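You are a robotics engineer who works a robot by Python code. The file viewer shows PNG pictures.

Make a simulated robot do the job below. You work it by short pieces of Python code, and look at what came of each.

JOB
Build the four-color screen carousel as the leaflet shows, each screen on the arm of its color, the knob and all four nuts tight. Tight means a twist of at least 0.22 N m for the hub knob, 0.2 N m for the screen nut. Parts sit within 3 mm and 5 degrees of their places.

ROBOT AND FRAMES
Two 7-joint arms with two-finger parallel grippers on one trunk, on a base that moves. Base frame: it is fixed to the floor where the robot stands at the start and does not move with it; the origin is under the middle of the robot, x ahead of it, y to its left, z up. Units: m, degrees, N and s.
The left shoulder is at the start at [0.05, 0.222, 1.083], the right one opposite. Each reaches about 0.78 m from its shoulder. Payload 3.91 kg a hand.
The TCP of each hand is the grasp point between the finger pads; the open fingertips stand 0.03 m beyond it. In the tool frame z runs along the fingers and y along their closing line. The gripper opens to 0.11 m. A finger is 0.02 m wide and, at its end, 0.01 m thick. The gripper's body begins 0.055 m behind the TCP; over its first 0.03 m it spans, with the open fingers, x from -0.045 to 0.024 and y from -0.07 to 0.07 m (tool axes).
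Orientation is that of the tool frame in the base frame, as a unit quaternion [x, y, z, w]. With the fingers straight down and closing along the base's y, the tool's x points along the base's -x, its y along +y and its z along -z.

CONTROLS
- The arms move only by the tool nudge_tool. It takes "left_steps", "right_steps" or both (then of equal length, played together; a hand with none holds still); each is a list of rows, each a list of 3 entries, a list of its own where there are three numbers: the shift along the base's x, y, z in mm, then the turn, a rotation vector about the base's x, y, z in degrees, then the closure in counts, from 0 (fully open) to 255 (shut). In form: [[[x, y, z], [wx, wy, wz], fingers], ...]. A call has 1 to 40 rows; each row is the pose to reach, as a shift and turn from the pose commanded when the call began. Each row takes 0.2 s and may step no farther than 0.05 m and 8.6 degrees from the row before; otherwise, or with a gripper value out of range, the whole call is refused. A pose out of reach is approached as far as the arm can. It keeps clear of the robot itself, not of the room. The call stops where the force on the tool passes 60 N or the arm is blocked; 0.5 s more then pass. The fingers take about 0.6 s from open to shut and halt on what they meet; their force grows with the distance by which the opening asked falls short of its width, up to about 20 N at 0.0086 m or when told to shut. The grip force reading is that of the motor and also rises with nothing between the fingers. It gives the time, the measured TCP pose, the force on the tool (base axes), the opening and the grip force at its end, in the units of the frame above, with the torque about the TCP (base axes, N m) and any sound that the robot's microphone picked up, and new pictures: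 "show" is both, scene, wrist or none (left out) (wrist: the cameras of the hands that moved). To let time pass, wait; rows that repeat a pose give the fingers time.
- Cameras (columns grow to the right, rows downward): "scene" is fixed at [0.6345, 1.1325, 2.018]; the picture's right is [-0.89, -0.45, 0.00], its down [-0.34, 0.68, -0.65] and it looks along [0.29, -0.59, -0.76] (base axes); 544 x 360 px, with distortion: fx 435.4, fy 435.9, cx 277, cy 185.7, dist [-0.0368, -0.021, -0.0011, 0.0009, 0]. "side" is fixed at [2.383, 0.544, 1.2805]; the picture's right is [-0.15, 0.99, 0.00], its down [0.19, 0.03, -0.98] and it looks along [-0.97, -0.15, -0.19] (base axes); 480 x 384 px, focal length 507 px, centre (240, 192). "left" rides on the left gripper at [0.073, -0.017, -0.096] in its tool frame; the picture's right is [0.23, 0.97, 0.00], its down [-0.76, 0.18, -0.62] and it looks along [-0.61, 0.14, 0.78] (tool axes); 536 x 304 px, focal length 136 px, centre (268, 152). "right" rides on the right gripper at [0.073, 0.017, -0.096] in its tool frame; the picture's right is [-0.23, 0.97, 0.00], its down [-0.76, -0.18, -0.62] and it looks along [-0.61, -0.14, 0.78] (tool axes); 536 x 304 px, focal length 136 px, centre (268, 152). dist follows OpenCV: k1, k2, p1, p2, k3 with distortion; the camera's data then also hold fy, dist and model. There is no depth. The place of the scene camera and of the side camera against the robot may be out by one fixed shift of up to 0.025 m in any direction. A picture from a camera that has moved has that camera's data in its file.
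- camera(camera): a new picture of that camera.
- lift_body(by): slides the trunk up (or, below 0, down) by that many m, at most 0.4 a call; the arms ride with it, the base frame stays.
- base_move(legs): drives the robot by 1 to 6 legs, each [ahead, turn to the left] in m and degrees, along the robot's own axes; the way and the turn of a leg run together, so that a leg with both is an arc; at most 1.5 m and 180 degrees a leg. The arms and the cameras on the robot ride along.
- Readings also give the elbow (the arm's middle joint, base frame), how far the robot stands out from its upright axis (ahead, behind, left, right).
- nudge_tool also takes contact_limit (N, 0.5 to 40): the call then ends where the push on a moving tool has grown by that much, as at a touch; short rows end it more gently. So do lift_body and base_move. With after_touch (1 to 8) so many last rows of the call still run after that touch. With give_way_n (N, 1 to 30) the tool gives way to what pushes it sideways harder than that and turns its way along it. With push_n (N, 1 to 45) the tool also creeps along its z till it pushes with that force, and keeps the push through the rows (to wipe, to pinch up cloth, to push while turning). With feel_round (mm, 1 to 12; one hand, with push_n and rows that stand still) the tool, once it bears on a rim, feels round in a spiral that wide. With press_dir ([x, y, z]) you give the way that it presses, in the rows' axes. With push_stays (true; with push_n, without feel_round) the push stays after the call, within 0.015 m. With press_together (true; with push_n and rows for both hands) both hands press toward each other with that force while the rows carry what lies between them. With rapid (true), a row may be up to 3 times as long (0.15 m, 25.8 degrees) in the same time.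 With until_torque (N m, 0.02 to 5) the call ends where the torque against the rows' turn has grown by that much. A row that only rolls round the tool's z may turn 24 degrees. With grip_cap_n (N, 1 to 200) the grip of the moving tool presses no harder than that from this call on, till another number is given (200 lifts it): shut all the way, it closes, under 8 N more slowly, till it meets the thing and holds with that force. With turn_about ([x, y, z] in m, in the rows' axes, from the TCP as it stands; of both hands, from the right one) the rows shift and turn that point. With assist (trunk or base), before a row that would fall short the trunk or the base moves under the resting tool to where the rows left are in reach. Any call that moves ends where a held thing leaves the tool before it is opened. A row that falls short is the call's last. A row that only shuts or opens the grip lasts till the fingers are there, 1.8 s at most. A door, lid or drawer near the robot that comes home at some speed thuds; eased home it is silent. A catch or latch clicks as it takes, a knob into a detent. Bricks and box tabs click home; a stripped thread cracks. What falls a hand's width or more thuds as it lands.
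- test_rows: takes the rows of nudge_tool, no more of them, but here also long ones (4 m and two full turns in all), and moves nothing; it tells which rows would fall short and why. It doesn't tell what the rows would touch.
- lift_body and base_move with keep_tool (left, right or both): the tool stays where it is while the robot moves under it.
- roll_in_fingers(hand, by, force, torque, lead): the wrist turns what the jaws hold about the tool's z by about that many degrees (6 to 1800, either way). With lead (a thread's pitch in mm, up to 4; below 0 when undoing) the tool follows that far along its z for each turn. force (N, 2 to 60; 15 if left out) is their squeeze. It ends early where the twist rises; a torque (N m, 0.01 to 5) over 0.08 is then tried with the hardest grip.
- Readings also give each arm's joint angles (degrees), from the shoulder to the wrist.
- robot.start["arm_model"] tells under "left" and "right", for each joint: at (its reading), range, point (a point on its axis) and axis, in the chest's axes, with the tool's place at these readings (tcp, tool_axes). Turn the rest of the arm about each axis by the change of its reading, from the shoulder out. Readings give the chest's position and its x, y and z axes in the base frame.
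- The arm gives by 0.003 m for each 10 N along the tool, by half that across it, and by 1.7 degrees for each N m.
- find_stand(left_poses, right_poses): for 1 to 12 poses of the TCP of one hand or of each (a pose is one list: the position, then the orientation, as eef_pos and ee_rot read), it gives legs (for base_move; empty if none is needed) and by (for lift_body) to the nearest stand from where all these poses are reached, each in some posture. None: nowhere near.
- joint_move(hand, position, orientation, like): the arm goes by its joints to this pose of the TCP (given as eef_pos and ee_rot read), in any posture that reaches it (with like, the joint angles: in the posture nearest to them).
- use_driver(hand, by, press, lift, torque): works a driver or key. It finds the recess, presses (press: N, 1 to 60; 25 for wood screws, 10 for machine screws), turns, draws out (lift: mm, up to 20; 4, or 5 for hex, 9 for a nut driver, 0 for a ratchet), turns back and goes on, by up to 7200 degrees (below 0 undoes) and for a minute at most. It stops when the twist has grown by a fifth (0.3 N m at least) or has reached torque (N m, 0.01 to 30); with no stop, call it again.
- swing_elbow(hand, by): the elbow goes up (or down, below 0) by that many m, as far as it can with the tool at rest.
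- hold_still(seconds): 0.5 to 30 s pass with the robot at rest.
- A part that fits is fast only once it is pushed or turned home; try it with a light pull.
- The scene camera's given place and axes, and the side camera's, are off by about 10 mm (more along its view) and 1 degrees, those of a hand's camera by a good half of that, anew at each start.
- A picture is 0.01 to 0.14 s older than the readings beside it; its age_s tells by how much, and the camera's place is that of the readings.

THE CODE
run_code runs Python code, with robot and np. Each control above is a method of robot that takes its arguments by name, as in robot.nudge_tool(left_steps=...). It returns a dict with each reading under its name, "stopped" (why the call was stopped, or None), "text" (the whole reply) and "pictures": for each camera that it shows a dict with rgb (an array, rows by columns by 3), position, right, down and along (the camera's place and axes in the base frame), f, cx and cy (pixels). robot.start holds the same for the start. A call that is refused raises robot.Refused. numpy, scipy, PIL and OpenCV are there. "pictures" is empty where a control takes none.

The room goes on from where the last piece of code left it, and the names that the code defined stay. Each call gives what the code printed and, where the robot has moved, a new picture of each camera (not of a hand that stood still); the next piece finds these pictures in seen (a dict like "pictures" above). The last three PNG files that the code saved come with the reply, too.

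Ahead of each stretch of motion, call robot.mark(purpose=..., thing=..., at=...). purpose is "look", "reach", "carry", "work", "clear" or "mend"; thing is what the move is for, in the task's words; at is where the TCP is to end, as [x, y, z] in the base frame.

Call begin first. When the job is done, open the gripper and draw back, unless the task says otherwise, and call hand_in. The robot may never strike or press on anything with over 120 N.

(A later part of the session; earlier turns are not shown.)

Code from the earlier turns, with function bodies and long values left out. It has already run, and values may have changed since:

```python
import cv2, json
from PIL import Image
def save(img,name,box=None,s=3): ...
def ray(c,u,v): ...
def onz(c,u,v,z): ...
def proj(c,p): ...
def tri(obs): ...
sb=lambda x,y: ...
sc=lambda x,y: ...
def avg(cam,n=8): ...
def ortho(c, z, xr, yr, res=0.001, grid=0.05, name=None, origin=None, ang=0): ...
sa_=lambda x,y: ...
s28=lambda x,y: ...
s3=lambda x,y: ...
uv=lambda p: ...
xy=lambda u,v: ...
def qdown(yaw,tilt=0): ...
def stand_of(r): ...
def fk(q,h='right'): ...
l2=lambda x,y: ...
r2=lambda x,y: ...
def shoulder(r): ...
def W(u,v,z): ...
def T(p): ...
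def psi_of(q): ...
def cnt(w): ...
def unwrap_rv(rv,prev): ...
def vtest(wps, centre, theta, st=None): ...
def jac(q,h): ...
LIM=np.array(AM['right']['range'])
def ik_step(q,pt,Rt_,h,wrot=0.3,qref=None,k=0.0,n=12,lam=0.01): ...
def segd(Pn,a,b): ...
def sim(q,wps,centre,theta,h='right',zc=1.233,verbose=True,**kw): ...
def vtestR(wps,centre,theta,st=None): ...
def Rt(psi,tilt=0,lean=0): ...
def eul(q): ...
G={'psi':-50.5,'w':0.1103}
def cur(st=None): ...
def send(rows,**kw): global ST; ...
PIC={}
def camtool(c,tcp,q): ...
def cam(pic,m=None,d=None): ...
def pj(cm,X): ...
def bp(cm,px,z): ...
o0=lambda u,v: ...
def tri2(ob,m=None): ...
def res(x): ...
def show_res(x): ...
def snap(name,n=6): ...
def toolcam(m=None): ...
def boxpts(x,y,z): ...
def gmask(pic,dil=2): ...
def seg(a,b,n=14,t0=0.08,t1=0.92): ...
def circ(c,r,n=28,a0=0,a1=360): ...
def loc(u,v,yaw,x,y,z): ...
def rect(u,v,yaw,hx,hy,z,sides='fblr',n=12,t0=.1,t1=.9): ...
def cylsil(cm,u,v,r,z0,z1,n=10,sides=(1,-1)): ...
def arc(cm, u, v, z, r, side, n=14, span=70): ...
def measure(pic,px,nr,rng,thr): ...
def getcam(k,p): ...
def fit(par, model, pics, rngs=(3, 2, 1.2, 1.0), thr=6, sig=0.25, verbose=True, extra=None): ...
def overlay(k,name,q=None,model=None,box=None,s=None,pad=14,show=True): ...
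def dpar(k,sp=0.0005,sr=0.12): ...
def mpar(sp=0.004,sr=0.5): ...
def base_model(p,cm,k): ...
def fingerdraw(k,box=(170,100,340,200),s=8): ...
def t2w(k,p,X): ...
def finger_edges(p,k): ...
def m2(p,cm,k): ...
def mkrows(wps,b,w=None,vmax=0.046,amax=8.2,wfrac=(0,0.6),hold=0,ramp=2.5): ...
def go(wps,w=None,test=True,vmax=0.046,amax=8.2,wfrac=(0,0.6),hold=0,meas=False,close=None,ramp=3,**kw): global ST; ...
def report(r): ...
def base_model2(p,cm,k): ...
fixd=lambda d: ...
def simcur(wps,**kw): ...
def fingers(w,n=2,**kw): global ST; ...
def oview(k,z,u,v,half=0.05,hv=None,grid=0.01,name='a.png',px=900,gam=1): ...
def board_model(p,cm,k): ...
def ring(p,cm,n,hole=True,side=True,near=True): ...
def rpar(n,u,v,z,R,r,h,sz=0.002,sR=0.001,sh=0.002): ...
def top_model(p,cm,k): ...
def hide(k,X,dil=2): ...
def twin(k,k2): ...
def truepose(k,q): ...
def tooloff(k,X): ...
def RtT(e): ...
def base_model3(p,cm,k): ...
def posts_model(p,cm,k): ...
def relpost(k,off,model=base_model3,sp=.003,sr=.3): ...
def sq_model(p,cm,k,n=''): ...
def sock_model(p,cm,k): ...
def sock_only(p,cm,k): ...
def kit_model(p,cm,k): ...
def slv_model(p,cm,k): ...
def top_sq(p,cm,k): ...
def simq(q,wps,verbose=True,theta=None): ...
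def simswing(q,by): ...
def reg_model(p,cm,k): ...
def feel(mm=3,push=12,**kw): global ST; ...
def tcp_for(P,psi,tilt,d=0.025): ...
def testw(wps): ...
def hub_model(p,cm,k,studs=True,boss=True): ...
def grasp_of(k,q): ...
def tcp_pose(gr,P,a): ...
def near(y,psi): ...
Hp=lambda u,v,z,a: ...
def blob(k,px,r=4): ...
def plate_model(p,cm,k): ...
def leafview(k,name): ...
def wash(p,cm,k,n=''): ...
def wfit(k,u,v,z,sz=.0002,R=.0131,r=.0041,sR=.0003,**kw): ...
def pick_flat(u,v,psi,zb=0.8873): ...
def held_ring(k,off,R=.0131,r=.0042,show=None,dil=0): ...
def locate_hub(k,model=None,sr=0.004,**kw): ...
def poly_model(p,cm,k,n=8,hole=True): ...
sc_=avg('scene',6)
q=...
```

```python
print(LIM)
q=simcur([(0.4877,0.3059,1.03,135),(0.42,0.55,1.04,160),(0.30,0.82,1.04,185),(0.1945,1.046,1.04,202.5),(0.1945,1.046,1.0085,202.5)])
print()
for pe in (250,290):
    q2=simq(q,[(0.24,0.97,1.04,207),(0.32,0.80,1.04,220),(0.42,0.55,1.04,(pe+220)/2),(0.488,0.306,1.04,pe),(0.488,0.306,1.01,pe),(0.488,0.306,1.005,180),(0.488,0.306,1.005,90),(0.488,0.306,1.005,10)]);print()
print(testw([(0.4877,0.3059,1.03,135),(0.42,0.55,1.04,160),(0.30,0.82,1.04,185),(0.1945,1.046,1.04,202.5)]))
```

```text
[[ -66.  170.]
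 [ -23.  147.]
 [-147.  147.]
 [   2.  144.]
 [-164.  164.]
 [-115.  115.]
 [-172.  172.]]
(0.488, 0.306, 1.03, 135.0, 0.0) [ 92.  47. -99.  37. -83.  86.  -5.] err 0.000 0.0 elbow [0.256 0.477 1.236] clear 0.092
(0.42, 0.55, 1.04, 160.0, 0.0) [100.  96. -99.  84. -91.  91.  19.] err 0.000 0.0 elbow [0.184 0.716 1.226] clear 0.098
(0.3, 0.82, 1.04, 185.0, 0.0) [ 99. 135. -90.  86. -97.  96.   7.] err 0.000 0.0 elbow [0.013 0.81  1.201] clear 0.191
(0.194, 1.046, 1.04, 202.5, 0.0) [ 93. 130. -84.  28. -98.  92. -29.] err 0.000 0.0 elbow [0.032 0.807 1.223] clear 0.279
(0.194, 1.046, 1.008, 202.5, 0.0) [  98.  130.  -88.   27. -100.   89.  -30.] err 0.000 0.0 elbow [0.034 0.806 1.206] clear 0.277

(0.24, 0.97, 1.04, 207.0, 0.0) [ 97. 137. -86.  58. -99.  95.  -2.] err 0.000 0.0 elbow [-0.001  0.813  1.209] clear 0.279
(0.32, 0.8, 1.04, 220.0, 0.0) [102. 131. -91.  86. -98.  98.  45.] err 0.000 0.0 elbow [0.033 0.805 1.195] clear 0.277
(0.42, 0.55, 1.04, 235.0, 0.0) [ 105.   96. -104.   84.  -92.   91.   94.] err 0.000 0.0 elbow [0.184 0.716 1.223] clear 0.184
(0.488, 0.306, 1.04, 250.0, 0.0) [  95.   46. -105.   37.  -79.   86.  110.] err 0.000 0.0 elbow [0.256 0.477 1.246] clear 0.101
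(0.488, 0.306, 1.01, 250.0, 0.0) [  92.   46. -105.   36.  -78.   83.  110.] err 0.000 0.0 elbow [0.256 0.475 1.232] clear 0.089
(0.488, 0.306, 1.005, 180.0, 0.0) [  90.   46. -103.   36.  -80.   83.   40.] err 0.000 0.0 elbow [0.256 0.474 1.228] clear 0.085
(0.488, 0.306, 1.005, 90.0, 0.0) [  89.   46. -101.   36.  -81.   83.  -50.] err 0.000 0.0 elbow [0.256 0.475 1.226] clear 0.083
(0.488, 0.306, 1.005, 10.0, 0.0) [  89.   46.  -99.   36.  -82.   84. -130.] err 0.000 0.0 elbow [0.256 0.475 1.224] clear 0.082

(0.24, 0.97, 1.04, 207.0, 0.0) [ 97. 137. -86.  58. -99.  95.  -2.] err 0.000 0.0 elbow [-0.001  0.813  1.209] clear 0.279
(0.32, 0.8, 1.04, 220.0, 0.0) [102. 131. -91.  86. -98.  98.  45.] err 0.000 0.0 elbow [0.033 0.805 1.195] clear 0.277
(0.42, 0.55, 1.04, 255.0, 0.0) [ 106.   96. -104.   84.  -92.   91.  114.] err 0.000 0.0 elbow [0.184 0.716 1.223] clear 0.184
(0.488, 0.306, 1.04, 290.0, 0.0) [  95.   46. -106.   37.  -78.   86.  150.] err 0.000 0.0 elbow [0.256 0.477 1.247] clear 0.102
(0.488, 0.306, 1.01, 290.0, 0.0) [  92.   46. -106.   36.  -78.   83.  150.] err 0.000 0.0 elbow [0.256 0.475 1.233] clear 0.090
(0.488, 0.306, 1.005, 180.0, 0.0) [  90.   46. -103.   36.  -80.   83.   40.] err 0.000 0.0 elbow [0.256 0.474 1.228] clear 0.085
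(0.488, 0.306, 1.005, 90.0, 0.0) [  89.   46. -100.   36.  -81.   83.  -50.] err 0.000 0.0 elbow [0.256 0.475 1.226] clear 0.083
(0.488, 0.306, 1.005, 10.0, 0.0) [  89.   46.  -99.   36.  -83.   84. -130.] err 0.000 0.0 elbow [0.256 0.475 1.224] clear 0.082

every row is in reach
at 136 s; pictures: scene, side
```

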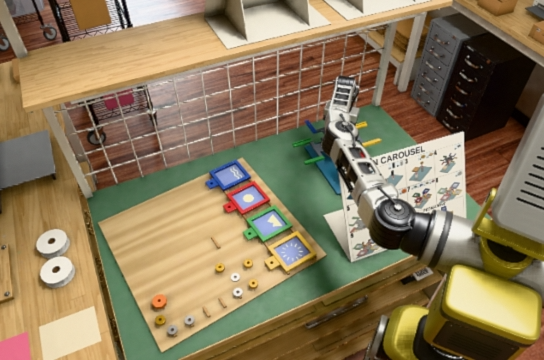

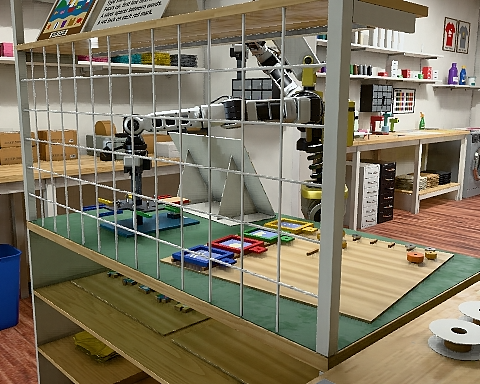

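```python
robot.mark(purpose='clear',thing='hub washer',at=list(W(0.4877,0.3059,1.035)))
fingers(0.04);G['cmd']=cur()
robot.mark(purpose='reach',thing='hub knob',at=list(W(0.1945,1.046,0.9235)))
c=cur()
r=go([(c[0],c[1],1.028,135),(0.478,0.36,1.042,140),(0.42,0.55,1.045,160),(0.30,0.82,1.04,185),(0.1945,1.046,1.04,202.5)],w=0.06,wfrac=(.2,.6))
if r is not None and not r['stopped']:
    snap('k0')
    ST=robot.lift_body(by=-0.085);report(ST);G['cmd']=cur()
    snap('k1');save(PIC['k1']['rgb'],'a.png',s=2.5)
    oview('k1',0.907,0.1945,1.046,0.05,name='b.png')
```

```text
t 137.7 pose [0.4876 0.3057 1.0013] [135.04  -0.01  -0.16] F [-0.2 -0.1  0.2] M [ 0.004 -0.022  0.01 ] open 0.0399 grip 0.0
   q [88.6, 45.7, -99.4, 35.8, -82.2, 83.1, -5.0] elbow [0.257 0.476 1.221] chest z 1.2316
   > left_mean force: [-0.06, 0.2, 0.27]
t 142.2 pose [0.1965 1.0464 1.0347] [202.44   0.3    0.39] F [ 0.5 -0.3  0.9] M [0.018 0.026 0.01 ] open 0.0603 grip 0.0
   q [93.8, 128.6, -85.6, 24.8, -97.5, 91.4, -31.2] elbow [0.043 0.808 1.221] chest z 1.2328
   err mm [ 2.   0.4 -5.3] rows 20
t 143.8 pose [0.1968 1.0465 0.9495] [202.44   0.31   0.27] F [-0.1  0.3 -0.5] M [-0.042  0.006  0.01 ] open 0.0603 grip 0.0
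   q [94.0, 128.9, -84.6, 25.6, -98.7, 91.8, -30.8] elbow [0.04  0.806 1.135] chest z 1.1451
at 144 s; pictures: scene, right, left, side, a.png, b.png
```

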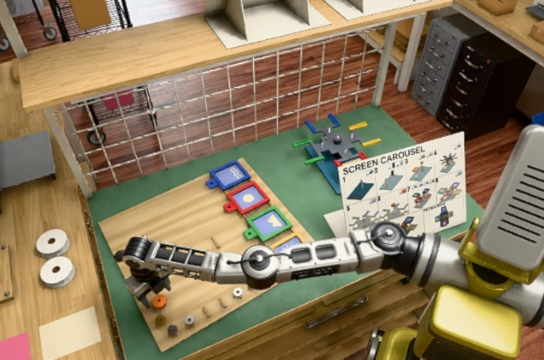

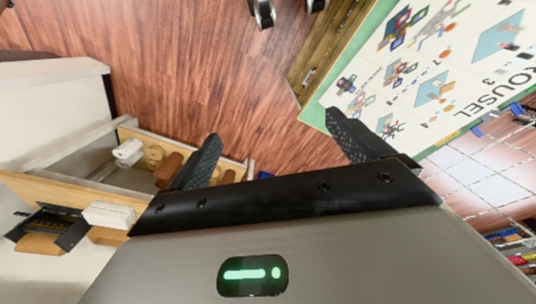

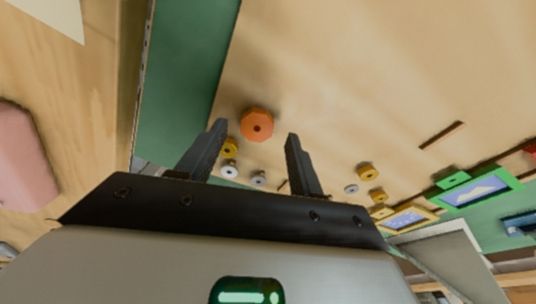

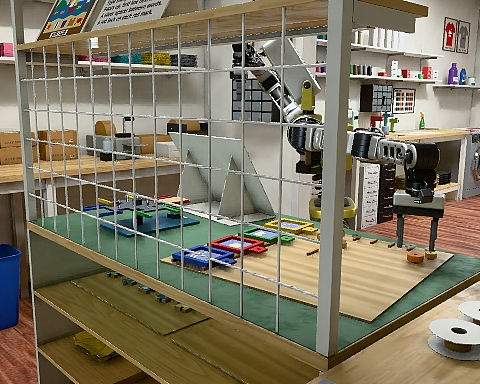

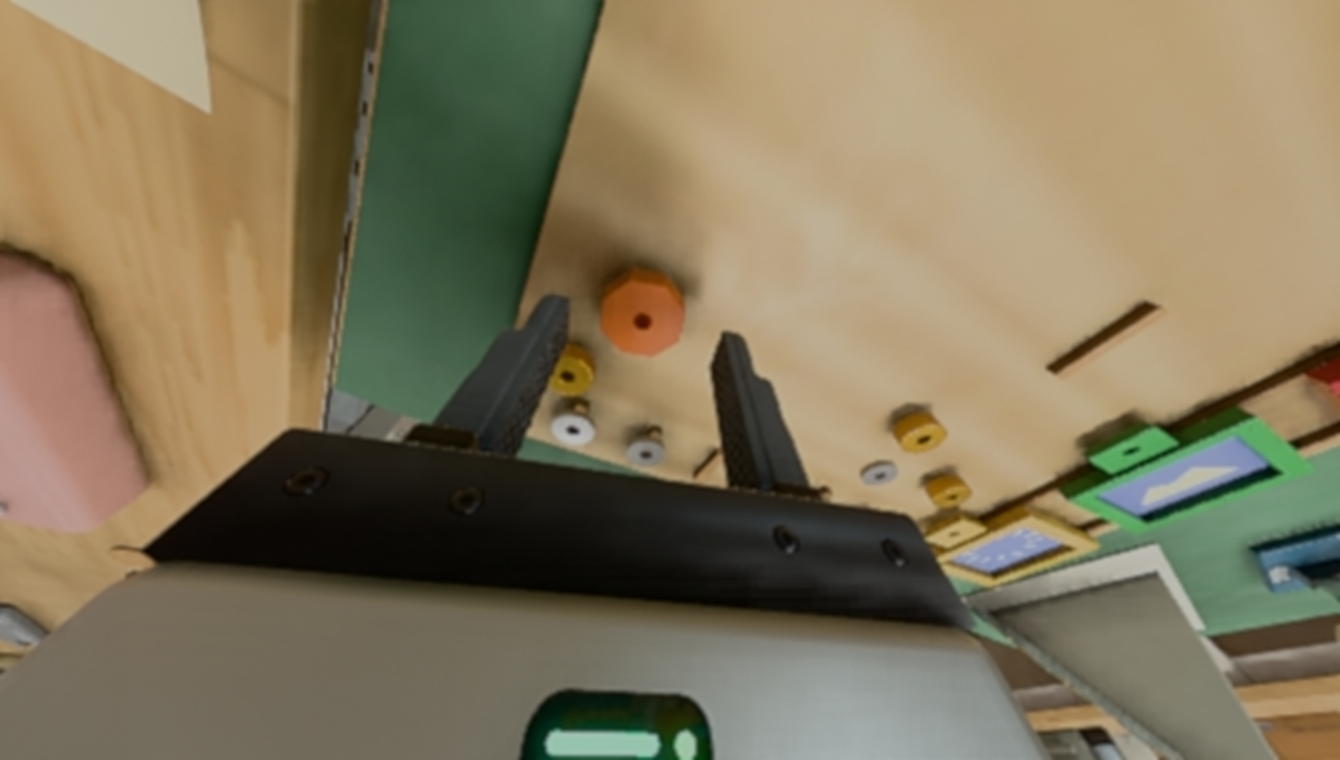

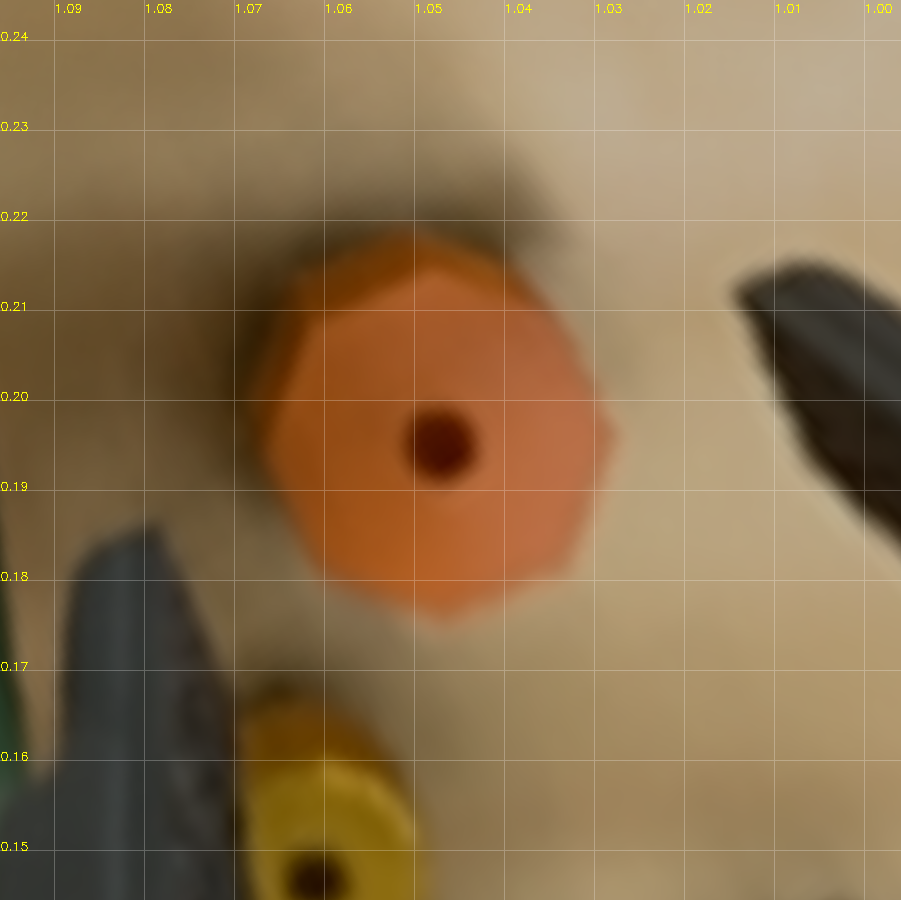

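```python
par=dict(u=(.195,.003),v=(1.047,.003),a=(24,3),z=(.907,.003),ap=(.018,.001),h=(.014,.003),r=(.004,.0005))
q=fit(par,poly_model,['k1'],thr=4)
q=fit({**par,'u':(q['u'],.002),'v':(q['v'],.002),'a':(q['a'],2),**dpar('k0',.001,.2),**dpar('t0',.001,.2),**dpar('s0',.001,.2),**dpar('w1',.001,.2)},poly_model,['k1','k0','t0','s0','w1'],thr=4)
ims=[cv2.resize(overlay(k,None),(450,450)) for k in ['k1','k0','t0','s0','w1']]
sd=avg('side',8)
ims.append(cv2.resize(sd['rgb'][235:275,398:438],(450,450),interpolation=cv2.INTER_CUBIC))
Image.fromarray(np.vstack([np.hstack(ims[:3]),np.hstack(ims[3:])])).save('a.png')
```

```text
u=0.1950(0.0012)  v=1.0471(0.0006)  a=24.3535(0.8023)  z=0.9070(0.0024)  ap=0.0181(0.0003)  h=0.0138(0.0004)  r=0.0039(0.0001)
   k1 n 63 / 65 med|e| 0.06 
u=0.1936(0.0003)  v=1.0464(0.0002)  a=24.4231(0.4156)  z=0.9041(0.0006)  ap=0.0187(0.0001)  h=0.0133(0.0001)  r=0.0038(0.0001)
   k1 n 63 / 65 med|e| 0.13 
   k0 n 56 / 65 med|e| 0.17 [np.float64(0.15), np.float64(0.04), np.float64(-1.01), np.float64(0.04), np.float64(0.04), np.float64(-0.01)]
   t0 n 59 / 60 med|e| 0.10 [np.float64(-0.09), np.float64(-0.57), np.float64(-1.31), np.float64(-0.31), np.float64(0.07), np.float64(-0.01)]
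   s0 n 62 / 70 med|e| 0.17 [np.float64(0.23), np.float64(0.47), np.float64(-1.24), np.float64(-0.09), np.float64(-0.19), np.float64(-0.03)]
   w1 n 59 / 65 med|e| 0.20 [np.float64(0.64), np.float64(-0.04), np.float64(-0.37), np.float64(-0.04), np.float64(-0.11), np.float64(-0.06)]
at 144 s; pictures: a.png
```

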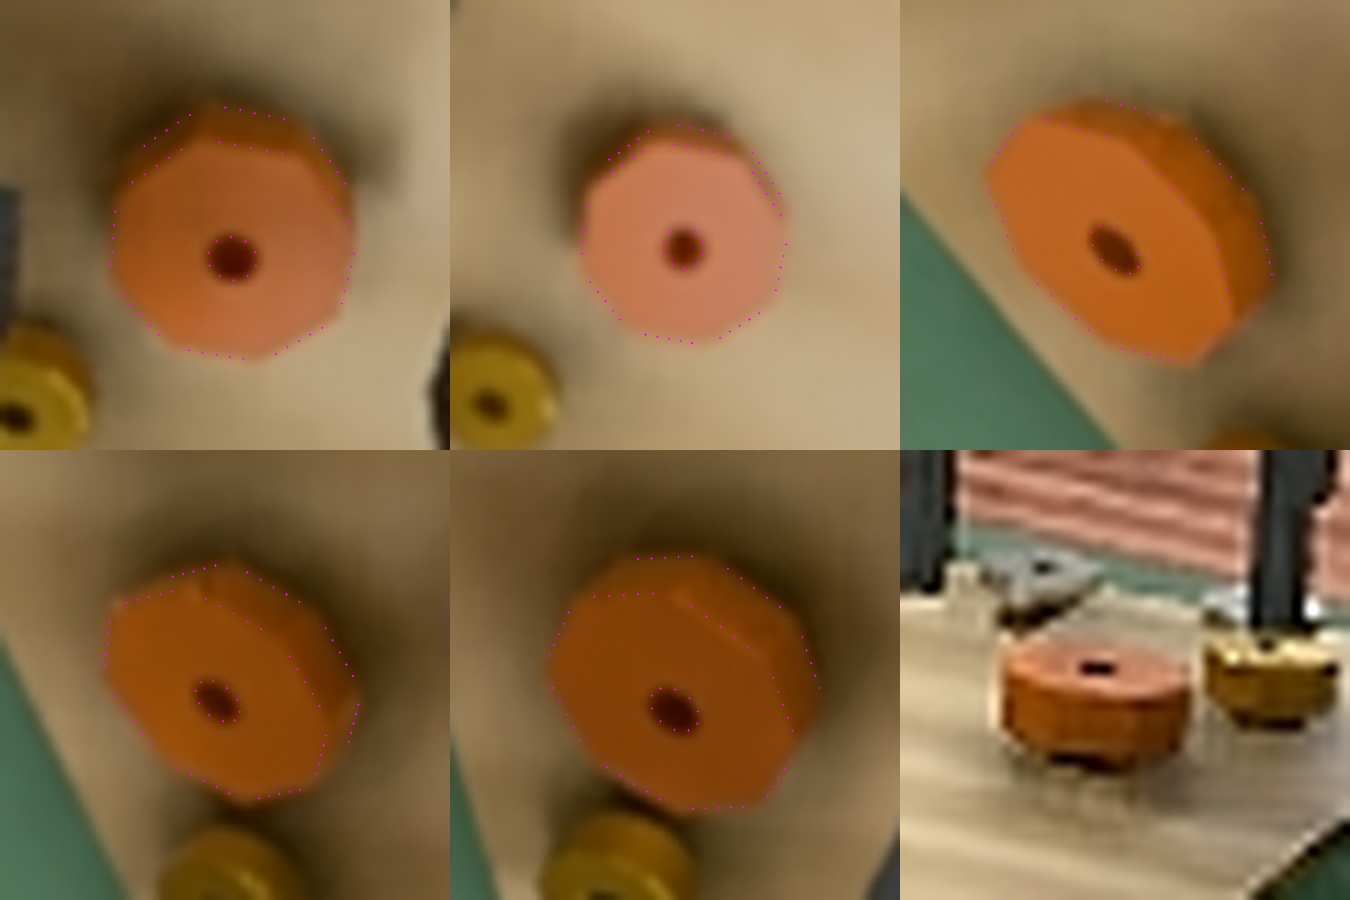

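```python
KN=dict(u=0.1938,v=1.0465,a=24.4,z=0.9045,ap=.0186,h=.0135)
r=go([(KN['u'],KN['v'],0.936,204.4),(KN['u'],KN['v'],0.9212,204.4)],w=0.05,meas=True,vmax=0.012,ramp=2)
snap('k2')
q=fit(dict(u=(KN['u'],.003),v=(KN['v'],.003),a=(24.4,2),z=(.9045,.002),ap=(.0186,.0002),h=(.0135,.0005),r=(.0038,.0003)),poly_model,['k2'],thr=4)
print(tooloff('k2',[q['u'],q['v'],q['z']]));overlay('k2','a.png',pad=30)
```

```text
t 145.1 pose [0.1936 1.0462 0.9211] [204.64  -0.     0.  ] F [-0.2 -0.1 -0.4] M [-0.022 -0.004 -0.01 ] open 0.05 grip 0.0
   q [98.5, 130.1, -88.2, 27.0, -99.7, 88.9, -28.3] elbow [0.032 0.804 1.123] chest z 1.1451
   err mm [-0.2 -0.3 -0.1] rows 4
u=0.1932(0.0006)  v=1.0459(0.0003)  a=24.6041(0.7008)  z=0.9053(0.0010)  ap=0.0185(0.0002)  h=0.0143(0.0003)  r=0.0041(0.0001)
   k2 n 54 / 55 med|e| 0.08 
[-0.0005  0.      0.0158]
at 145 s; pictures: scene, left, side, a.png
```

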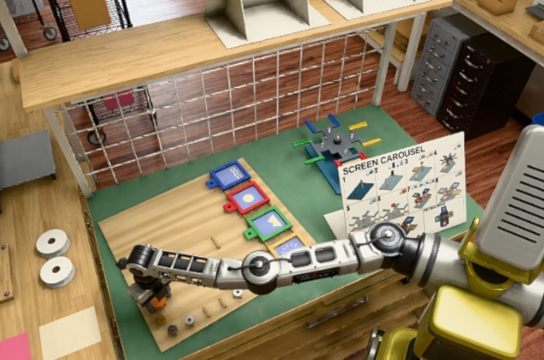

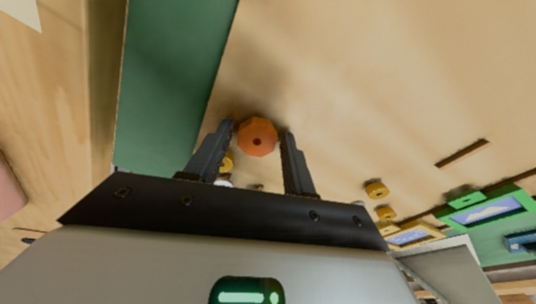

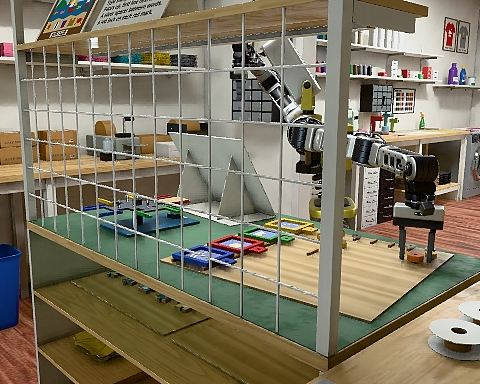

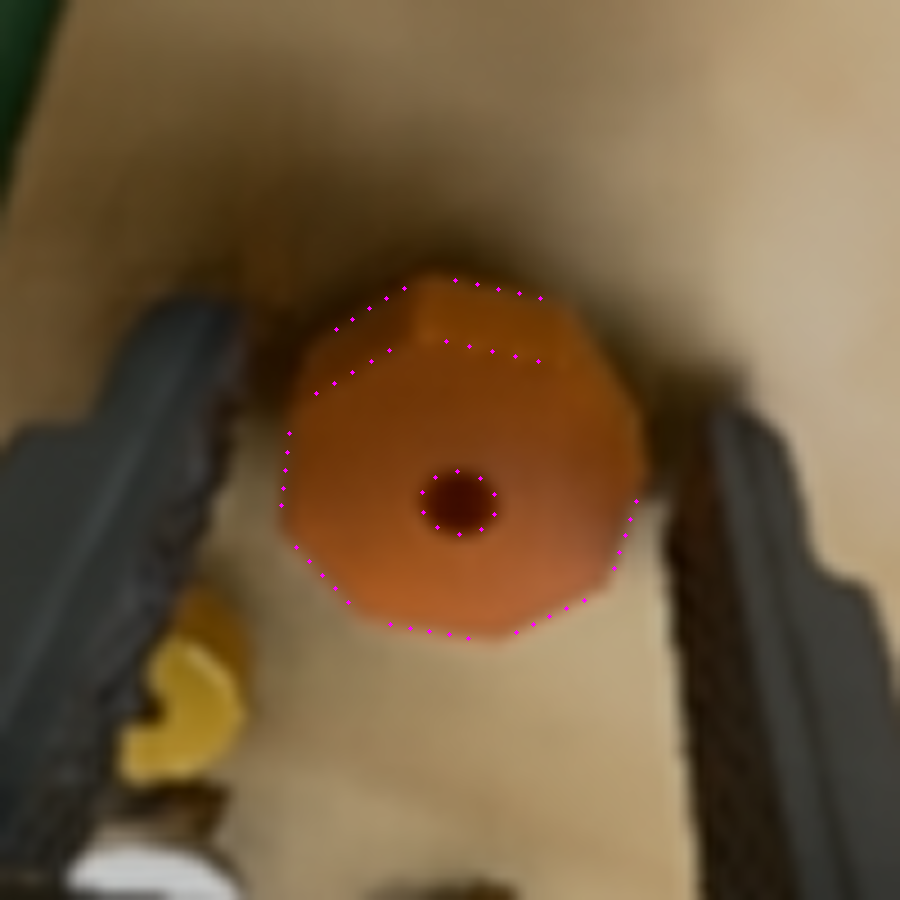

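```python
fingers(0.0);G['cmd']=cur()
if 0.033<ST['left_opening']<0.039:
    robot.mark(purpose='carry',thing='hub knob',at=list(W(0.488,0.306,1.02)))
    ST=robot.lift_body(by=0.087);report(ST);G['cmd']=cur()
    snap('k3')
    wp=[(0.235,0.97,1.03,210),(0.32,0.80,1.05,228),(0.42,0.55,1.06,258),(0.48,0.345,1.056,284),(0.488,0.306,1.034,290)]
    simcur(wp)
```

```text
t 146.0 pose [0.1938 1.0462 0.9211] [204.64  -0.     0.  ] F [ 0.1 -1.2  0.5] M [ 0.001 -0.05  -0.01 ] open 0.0362 grip 19.9
   q [98.5, 130.1, -88.2, 27.0, -99.7, 88.9, -28.3] elbow [0.032 0.804 1.123] chest z 1.1451
   > left_mean force: [-0.15, -0.15, 0.11]
t 147.7 pose [0.194  1.0463 1.0101] [204.53  -0.     0.  ] F [ 0.4 -1.  -0.3] M [ 0.028 -0.004  0.01 ] open 0.0362 grip 19.3
   q [98.4, 130.1, -88.3, 26.9, -99.5, 88.8, -28.4] elbow [0.033 0.805 1.206] chest z 1.2323
(0.235, 0.97, 1.03, 210.0, 0.0) [ 98. 138. -87.  59. -99.  94.   1.] err 0.000 0.0 elbow [-0.006  0.812  1.204] clear 0.279
(0.32, 0.8, 1.05, 228.0, 0.0) [101. 131. -89.  85. -98.  99.  53.] err 0.000 0.0 elbow [0.034 0.804 1.198] clear 0.276
(0.42, 0.55, 1.06, 258.0, 0.0) [ 105.   96. -100.   85.  -92.   95.  117.] err 0.000 0.0 elbow [0.184 0.715 1.226] clear 0.190
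(0.48, 0.345, 1.056, 284.0, 0.0) [  98.   57. -102.   51.  -83.   88.  148.] err 0.000 0.0 elbow [0.259 0.53  1.252] clear 0.116
(0.488, 0.306, 1.034, 290.0, 0.0) [  93.   47. -102.   38.  -81.   86.  151.] err 0.000 0.0 elbow [0.257 0.479 1.241] clear 0.097
at 148 s; pictures: scene, right, left, side
```

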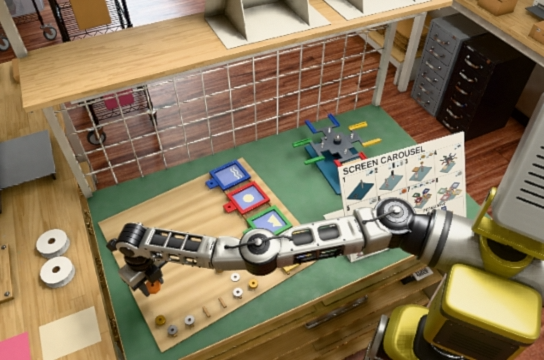

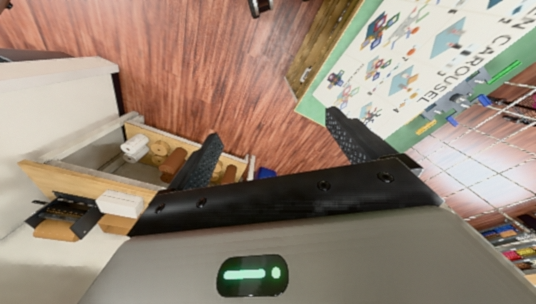

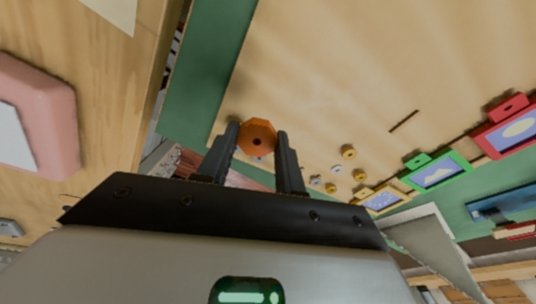

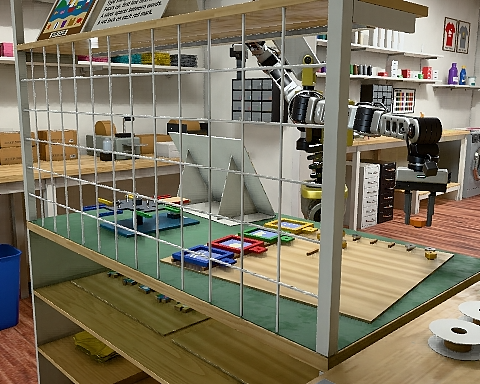

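```python
sd=avg('side',10);sc_=avg('scene',6)
a=cv2.resize(sd['rgb'][200:280,385:445],None,fx=11,fy=11,interpolation=cv2.INTER_CUBIC)
b=cv2.resize(sc_['rgb'][265:345,130:190],None,fx=11,fy=11,interpolation=cv2.INTER_CUBIC)
Image.fromarray(np.hstack([a,b])).save('a.png')
t=cur();twin('k3','k3h');PIC['k3h']['mask']=gmask(PIC['k3'],0)
q=fit(dict(u=(t[0],.003),v=(t[1],.003),a=(24.4,2),z=(t[2]-.016,.0005),ap=(.0185,.0002),h=(.014,.0005),r=(.004,.0003)),poly_model,['k3h'],thr=4,rngs=(2,1.5,1.2,1))
print(tooloff('k3h',[q['u'],q['v'],q['z']]));overlay('k3h','b.png',pad=30)
```

```text
u=0.1934(0.0003)  v=1.0460(0.0002)  a=24.4307(0.8467)  z=0.9940(0.0005)  ap=0.0185(0.0001)  h=0.0135(0.0003)  r=0.0040(0.0001)
   k3h n 43 / 55 med|e| 0.08 
[-0.0007  0.0001  0.0161]
at 148 s; pictures: a.png, b.png
```

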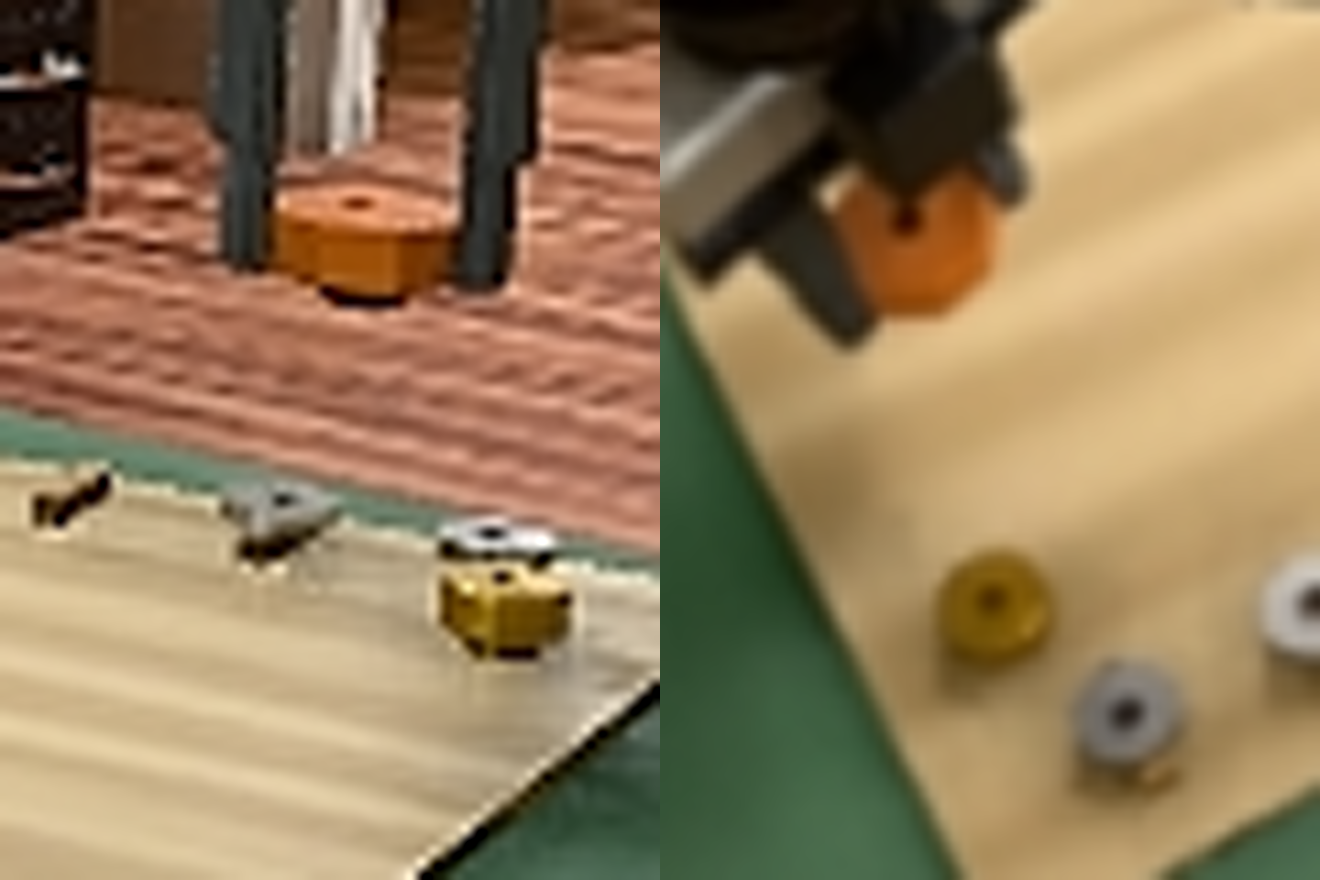

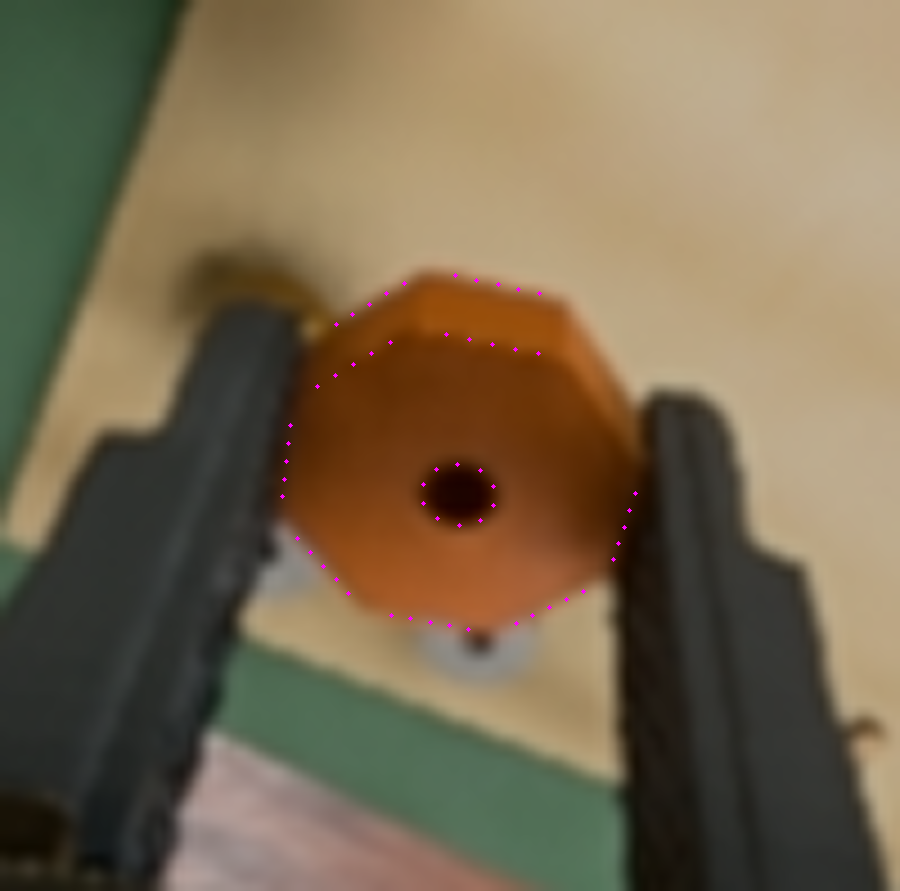

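```python
KOFF=np.array([-0.0006,0.0001,0.0161])
r=go(wp)
snap('k4');save(PIC['k4']['rgb'],'a.png',s=2.5)
hide('k4',t2w('k4',{},np.array([[.021*np.cos(a),.021*np.sin(a),z] for a in np.linspace(0,6.28,16) for z in (.016,.03)])),1)
q,HP=locate_hub('k4',model=lambda p,cm,k:hub_model(p,cm,k,boss=False));overlay('k4','b.png')
print(HP(0,0,0.036),tooloff('k4',HP(0,0,0.036)))
```

```text
t 152.2 pose [0.4872 0.3054 1.0325] [290.25   0.07   0.09] F [ 0.1 -0.2 -0.9] M [-0.032  0.026  0.   ] open 0.0362 grip 19.9
   q [92.8, 47.0, -100.8, 38.5, -82.1, 86.0, 151.5] elbow [0.259 0.479 1.236] chest z 1.2335
   err mm [-0.8 -0.6 -1.5] rows 20
u=0.4887(0.0001)  v=0.3061(0.0000)  a=-2.5249(0.0293)  z=0.9521(0.0001)  rx=-0.0042(0.0011)  ry=-0.0005(0.0011)
   k4 n 167 / 282 med|e| 0.26 
[0.4887 0.3063 0.9881] [0.0004 0.0017 0.0444]
at 152 s; pictures: scene, left, side, a.png, b.png
```

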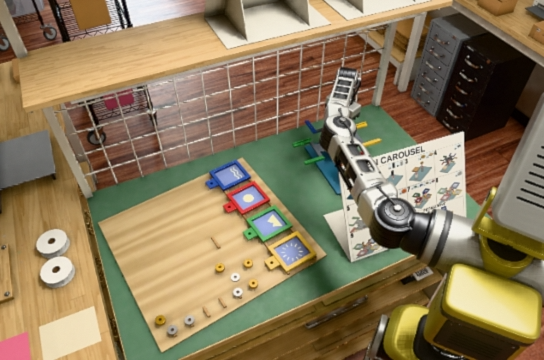

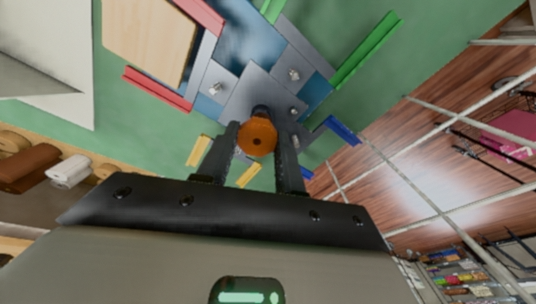

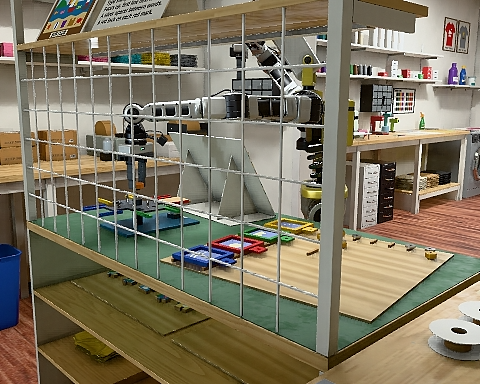

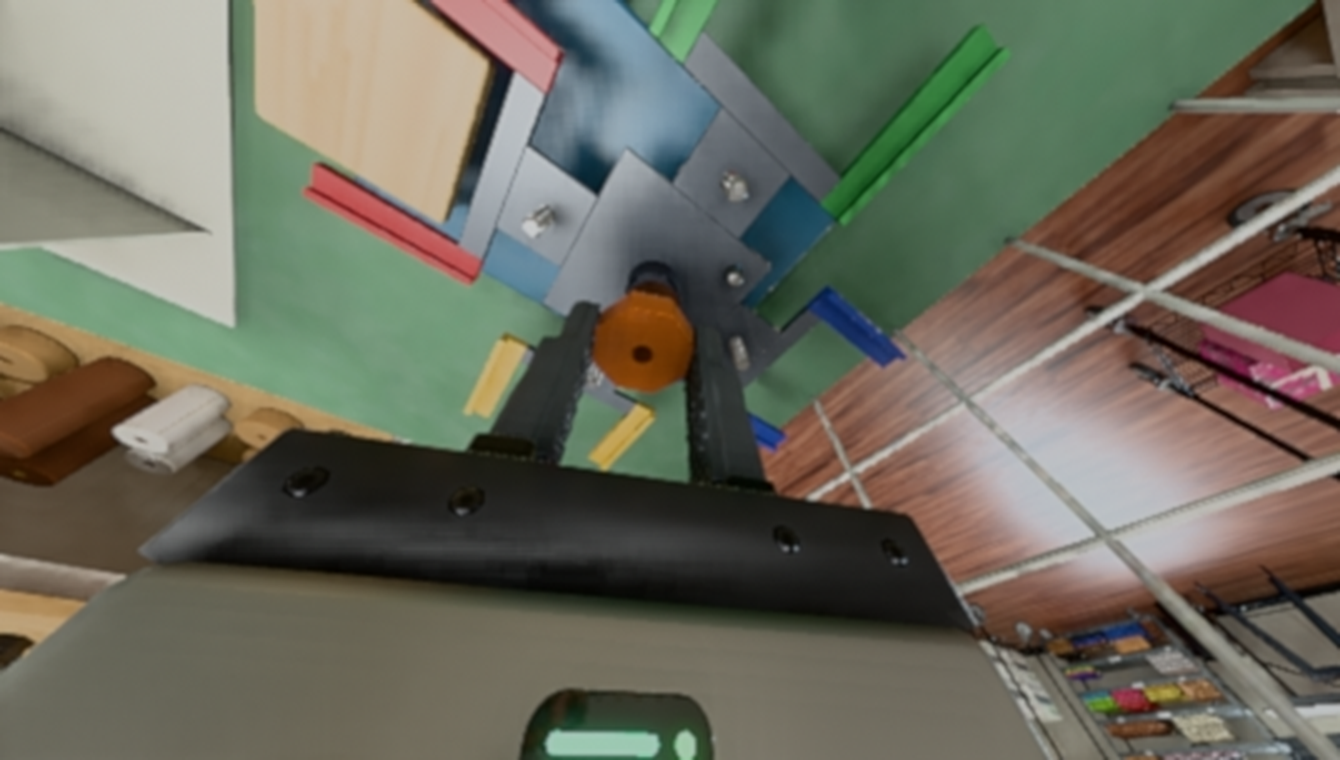

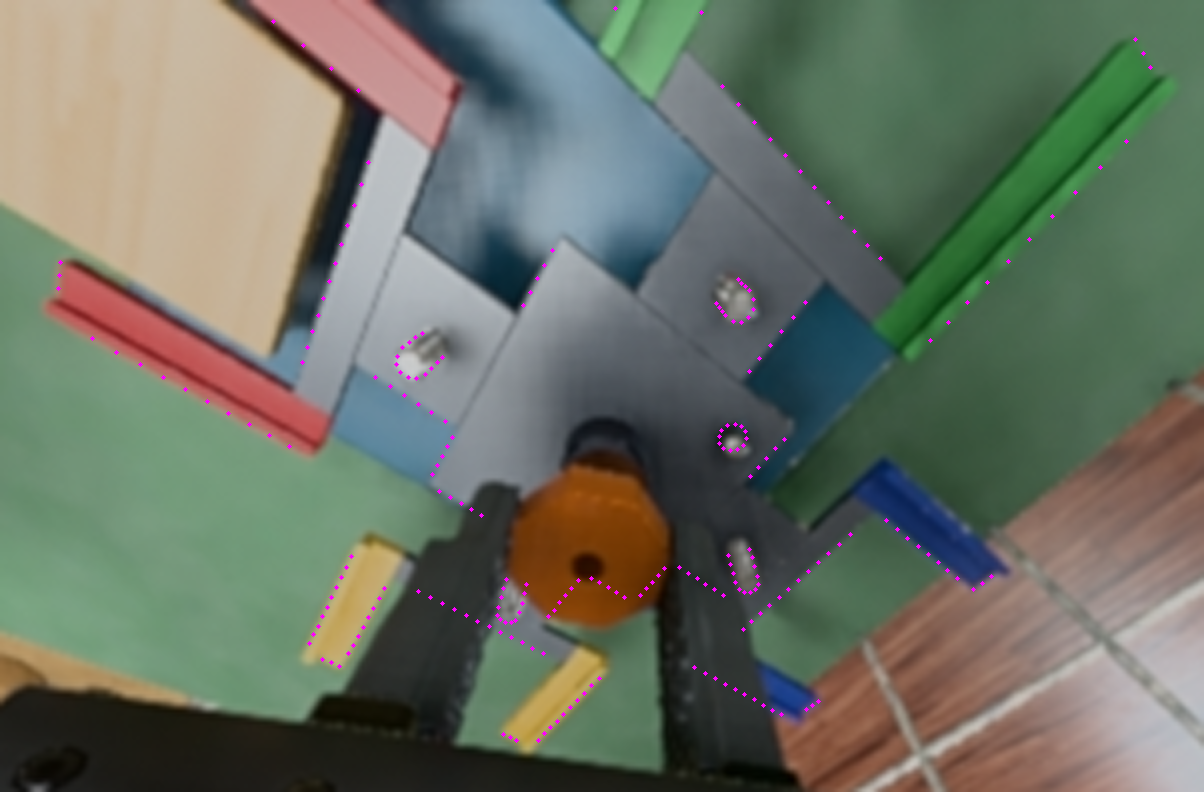

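```python
P=HP(0,0,0.036);o=RtT([290,0,0]).apply(KOFF);tx,ty=P[0]-o[0],P[1]-o[1];print(tx,ty)
r=go([(tx,ty,1.027,290),(tx,ty,1.024,290),(tx,ty,1.012,290)],meas=True,vmax=0.004,ramp=1.5,contact_limit=5)
snap('k5');save(PIC['k5']['rgb'],'a.png',box=(190,60,330,200),s=6)
```

```text
0.48838374394653267 0.306793220815742
t 153.6 pose [0.4883 0.3079 1.0256] [290.     0.14   0.18] F [-0.2  0.2 -0.5] M [-0.036 -0.002 -0.01 ] open 0.0362 grip 20.1
   q [91.7, 47.0, -100.6, 38.0, -82.0, 85.2, 150.9] elbow [0.258 0.48  1.238] chest z 1.2335
   > stopped in row 5 (left hand): the force on the tool changed by as much as was asked; the commanded pose now lies on the row's line, as far along as the tool got
   err mm [-0.1  1.1 13.6] rows 6
at 154 s; pictures: scene, left, side, a.png
```

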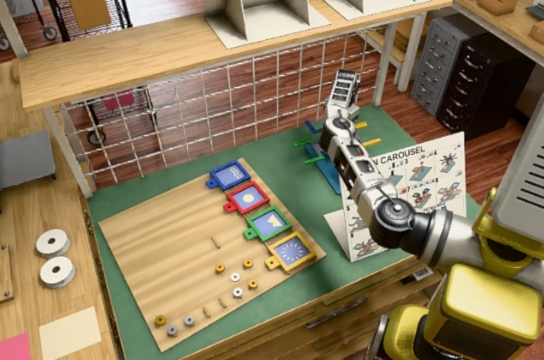

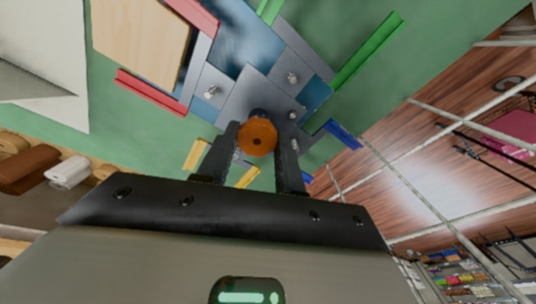

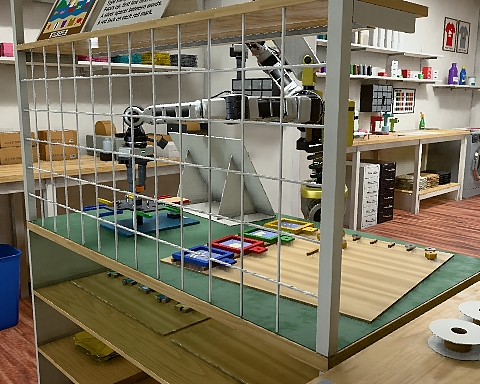

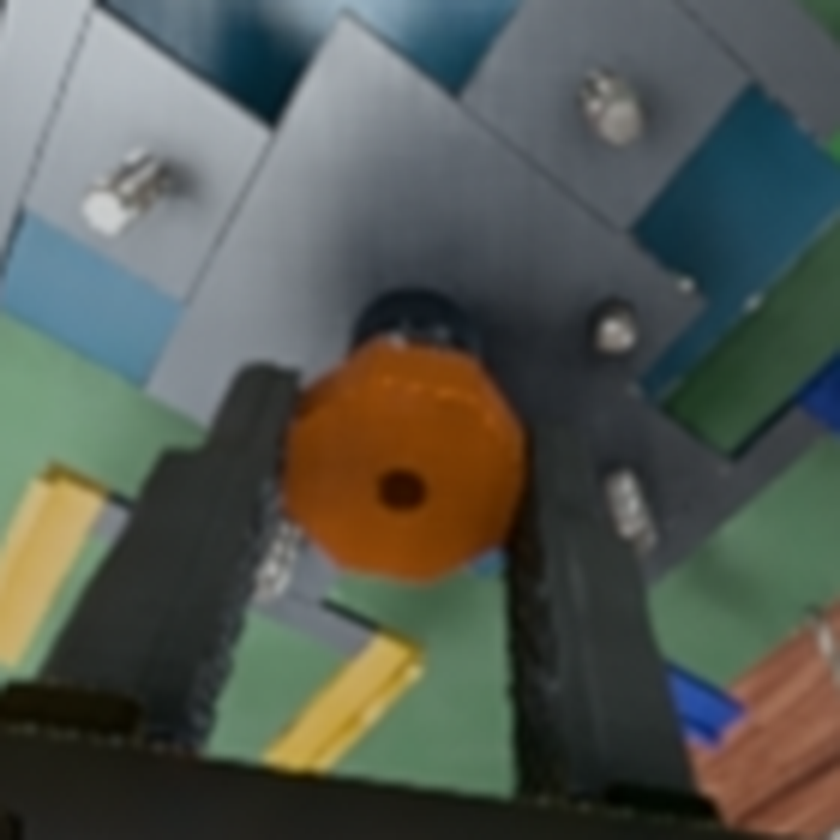

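```python
def knob_rel(k,show=None):
    hide(k,t2w(k,{},np.array([[.021*np.cos(a),.021*np.sin(a),z] for a in np.linspace(0,6.28,16) for z in (.016,.03)])),1)
    q,HP=locate_hub(k,model=lambda p,cm,k:hub_model(p,cm,k,boss=False))
    t=T(PIC[k]['tcp']);twin(k,k+'h');PIC[k+'h']['mask']=gmask(PIC[k],0)
    a0=eul(PIC[k]['q'])[0]%45
    qk=fit(dict(u=(t[0],.003),v=(t[1],.003),a=(a0,2),z=(t[2]-.016,.001),ap=(.0185,.0001),h=(.0135,.0003),r=(.004,.0002)),poly_model,[k+'h'],thr=4,rngs=(2,1.5,1.2,1))
    print('post',HP(0,0,0.036).round(4),tooloff(k,HP(0,0,0.036)).round(4),'knob',tooloff(k,[qk['u'],qk['v'],qk['z']]).round(4))
    return HP,qk
HP,qk=knob_rel('k5')
print(ST['text'])
```

```text
u=0.4886(0.0000)  v=0.3058(0.0000)  a=-2.6182(0.0277)  z=0.9533(0.0001)  rx=-0.0031(0.0012)  ry=-0.0011(0.0010)
   k5 n 165 / 290 med|e| 0.26 
u=0.4883(0.0002)  v=0.3081(0.0004)  a=21.6532(1.0582)  z=1.0100(0.0005)  ap=0.0185(0.0001)  h=0.0133(0.0003)  r=0.0039(0.0001)
   k5h n 40 / 55 med|e| 0.14 
post [0.4886 0.3059 0.9893] [-0.0019 -0.0005  0.0363] knob [0.0002 0.     0.0156]
clock: 153.6
left_eef_pos: [0.9588, 0.008, 1.0256]
left_ee_rot: [0.806, 0.591, 0.0, 0.002]
left_force: [0.0, 0.3, -0.5]
left_ft_torque: [-0.03, 0.02, -0.01]
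left_opening: 0.0362
left_grip_force: 20.1
left_joint angles: [91.7, 47.0, -100.6, 38.0, -82.0, 85.2, 150.9]
left_elbow: [0.881, 0.2841, 1.2377]
right_eef_pos: [0.311, 0.2206, 1.3727]
right_ee_rot: [0.694, 0.72, 0.002, 0.0]
right_force: [0.5, -0.3, 0.8]
right_ft_torque: [-0.01, 0.04, -0.01]
right_opening: 0.1102
right_grip_force: 0.0
right_joint angles: [139.6, 36.0, -87.2, 94.7, -43.6, 115.2, -109.2]
right_elbow: [0.0683, 0.3086, 1.4278]
left joints allow a turn about the tool's z of: [320.0, -20.0]
trunk travel left (down, up): [-0.475, 0.007]
robot x, y, heading: [0.4459, 0.5361, -88.0]
stands out: [0.595, 0.293, 0.555, 0.443]
chest position: [0.4451, 0.5372, 1.2335]
chest axes: [[0.0382, -0.9993, 0.0001], [0.9993, 0.0382, 0.0001], [-0.0001, 0.0001, 1.0]]
stops so far: 1
stopped in row 5 (left hand): the force on the tool changed by as much as was asked; the commanded pose now lies on the row's line, as far along as the tool got
at 154 s; pictures: none, as the robot has not moved
```

```python
ims=[cv2.resize(PIC[k]['rgb'][108:164,229:285],None,fx=8,fy=8,interpolation=cv2.INTER_CUBIC) for k in ['k3','k4','k5']]
Image.fromarray(np.hstack(ims)).save('a.png')
for k in ['k3','k4','k5']:
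    R_=PIC[k]['rgbf'][135:149,250:264,0];w_=np.clip(np.percentile(R_,50)*.8-R_,0,None);yy,xx=np.mgrid[135:149,250:264];print(k,(w_*xx).sum()/w_.sum(),(w_*yy).sum()/w_.sum())
    O=PIC[k]['rgbf'][108:164,229:285];o=np.clip((O[...,0]-O[...,2])/(O[...,0]+O[...,2]+1)/.75,0,1);print(np.round(o[6:14,25:34].mean(1),2),np.round(o[45:53,25:34].mean(1),2))
```

```text
k3 256.5589807523689 141.24197830284493
[0.24 0.24 0.27 0.38 0.63 0.9  1.   1.  ] [0.74 0.72 0.63 0.47 0.31 0.16 0.07 0.06]
k4 256.45408468599857 141.16510855516555
[0.77 0.97 0.94 0.85 0.86 0.97 1.   1.  ] [1.   1.   0.88 0.55 0.27 0.09 0.04 0.11]
k5 256.5118285387457 141.14575387658107
[0.   0.01 0.19 0.49 0.73 0.95 1.   1.  ] [1.   1.   0.89 0.55 0.27 0.08 0.   0.  ]
at 154 s; pictures: a.png
```

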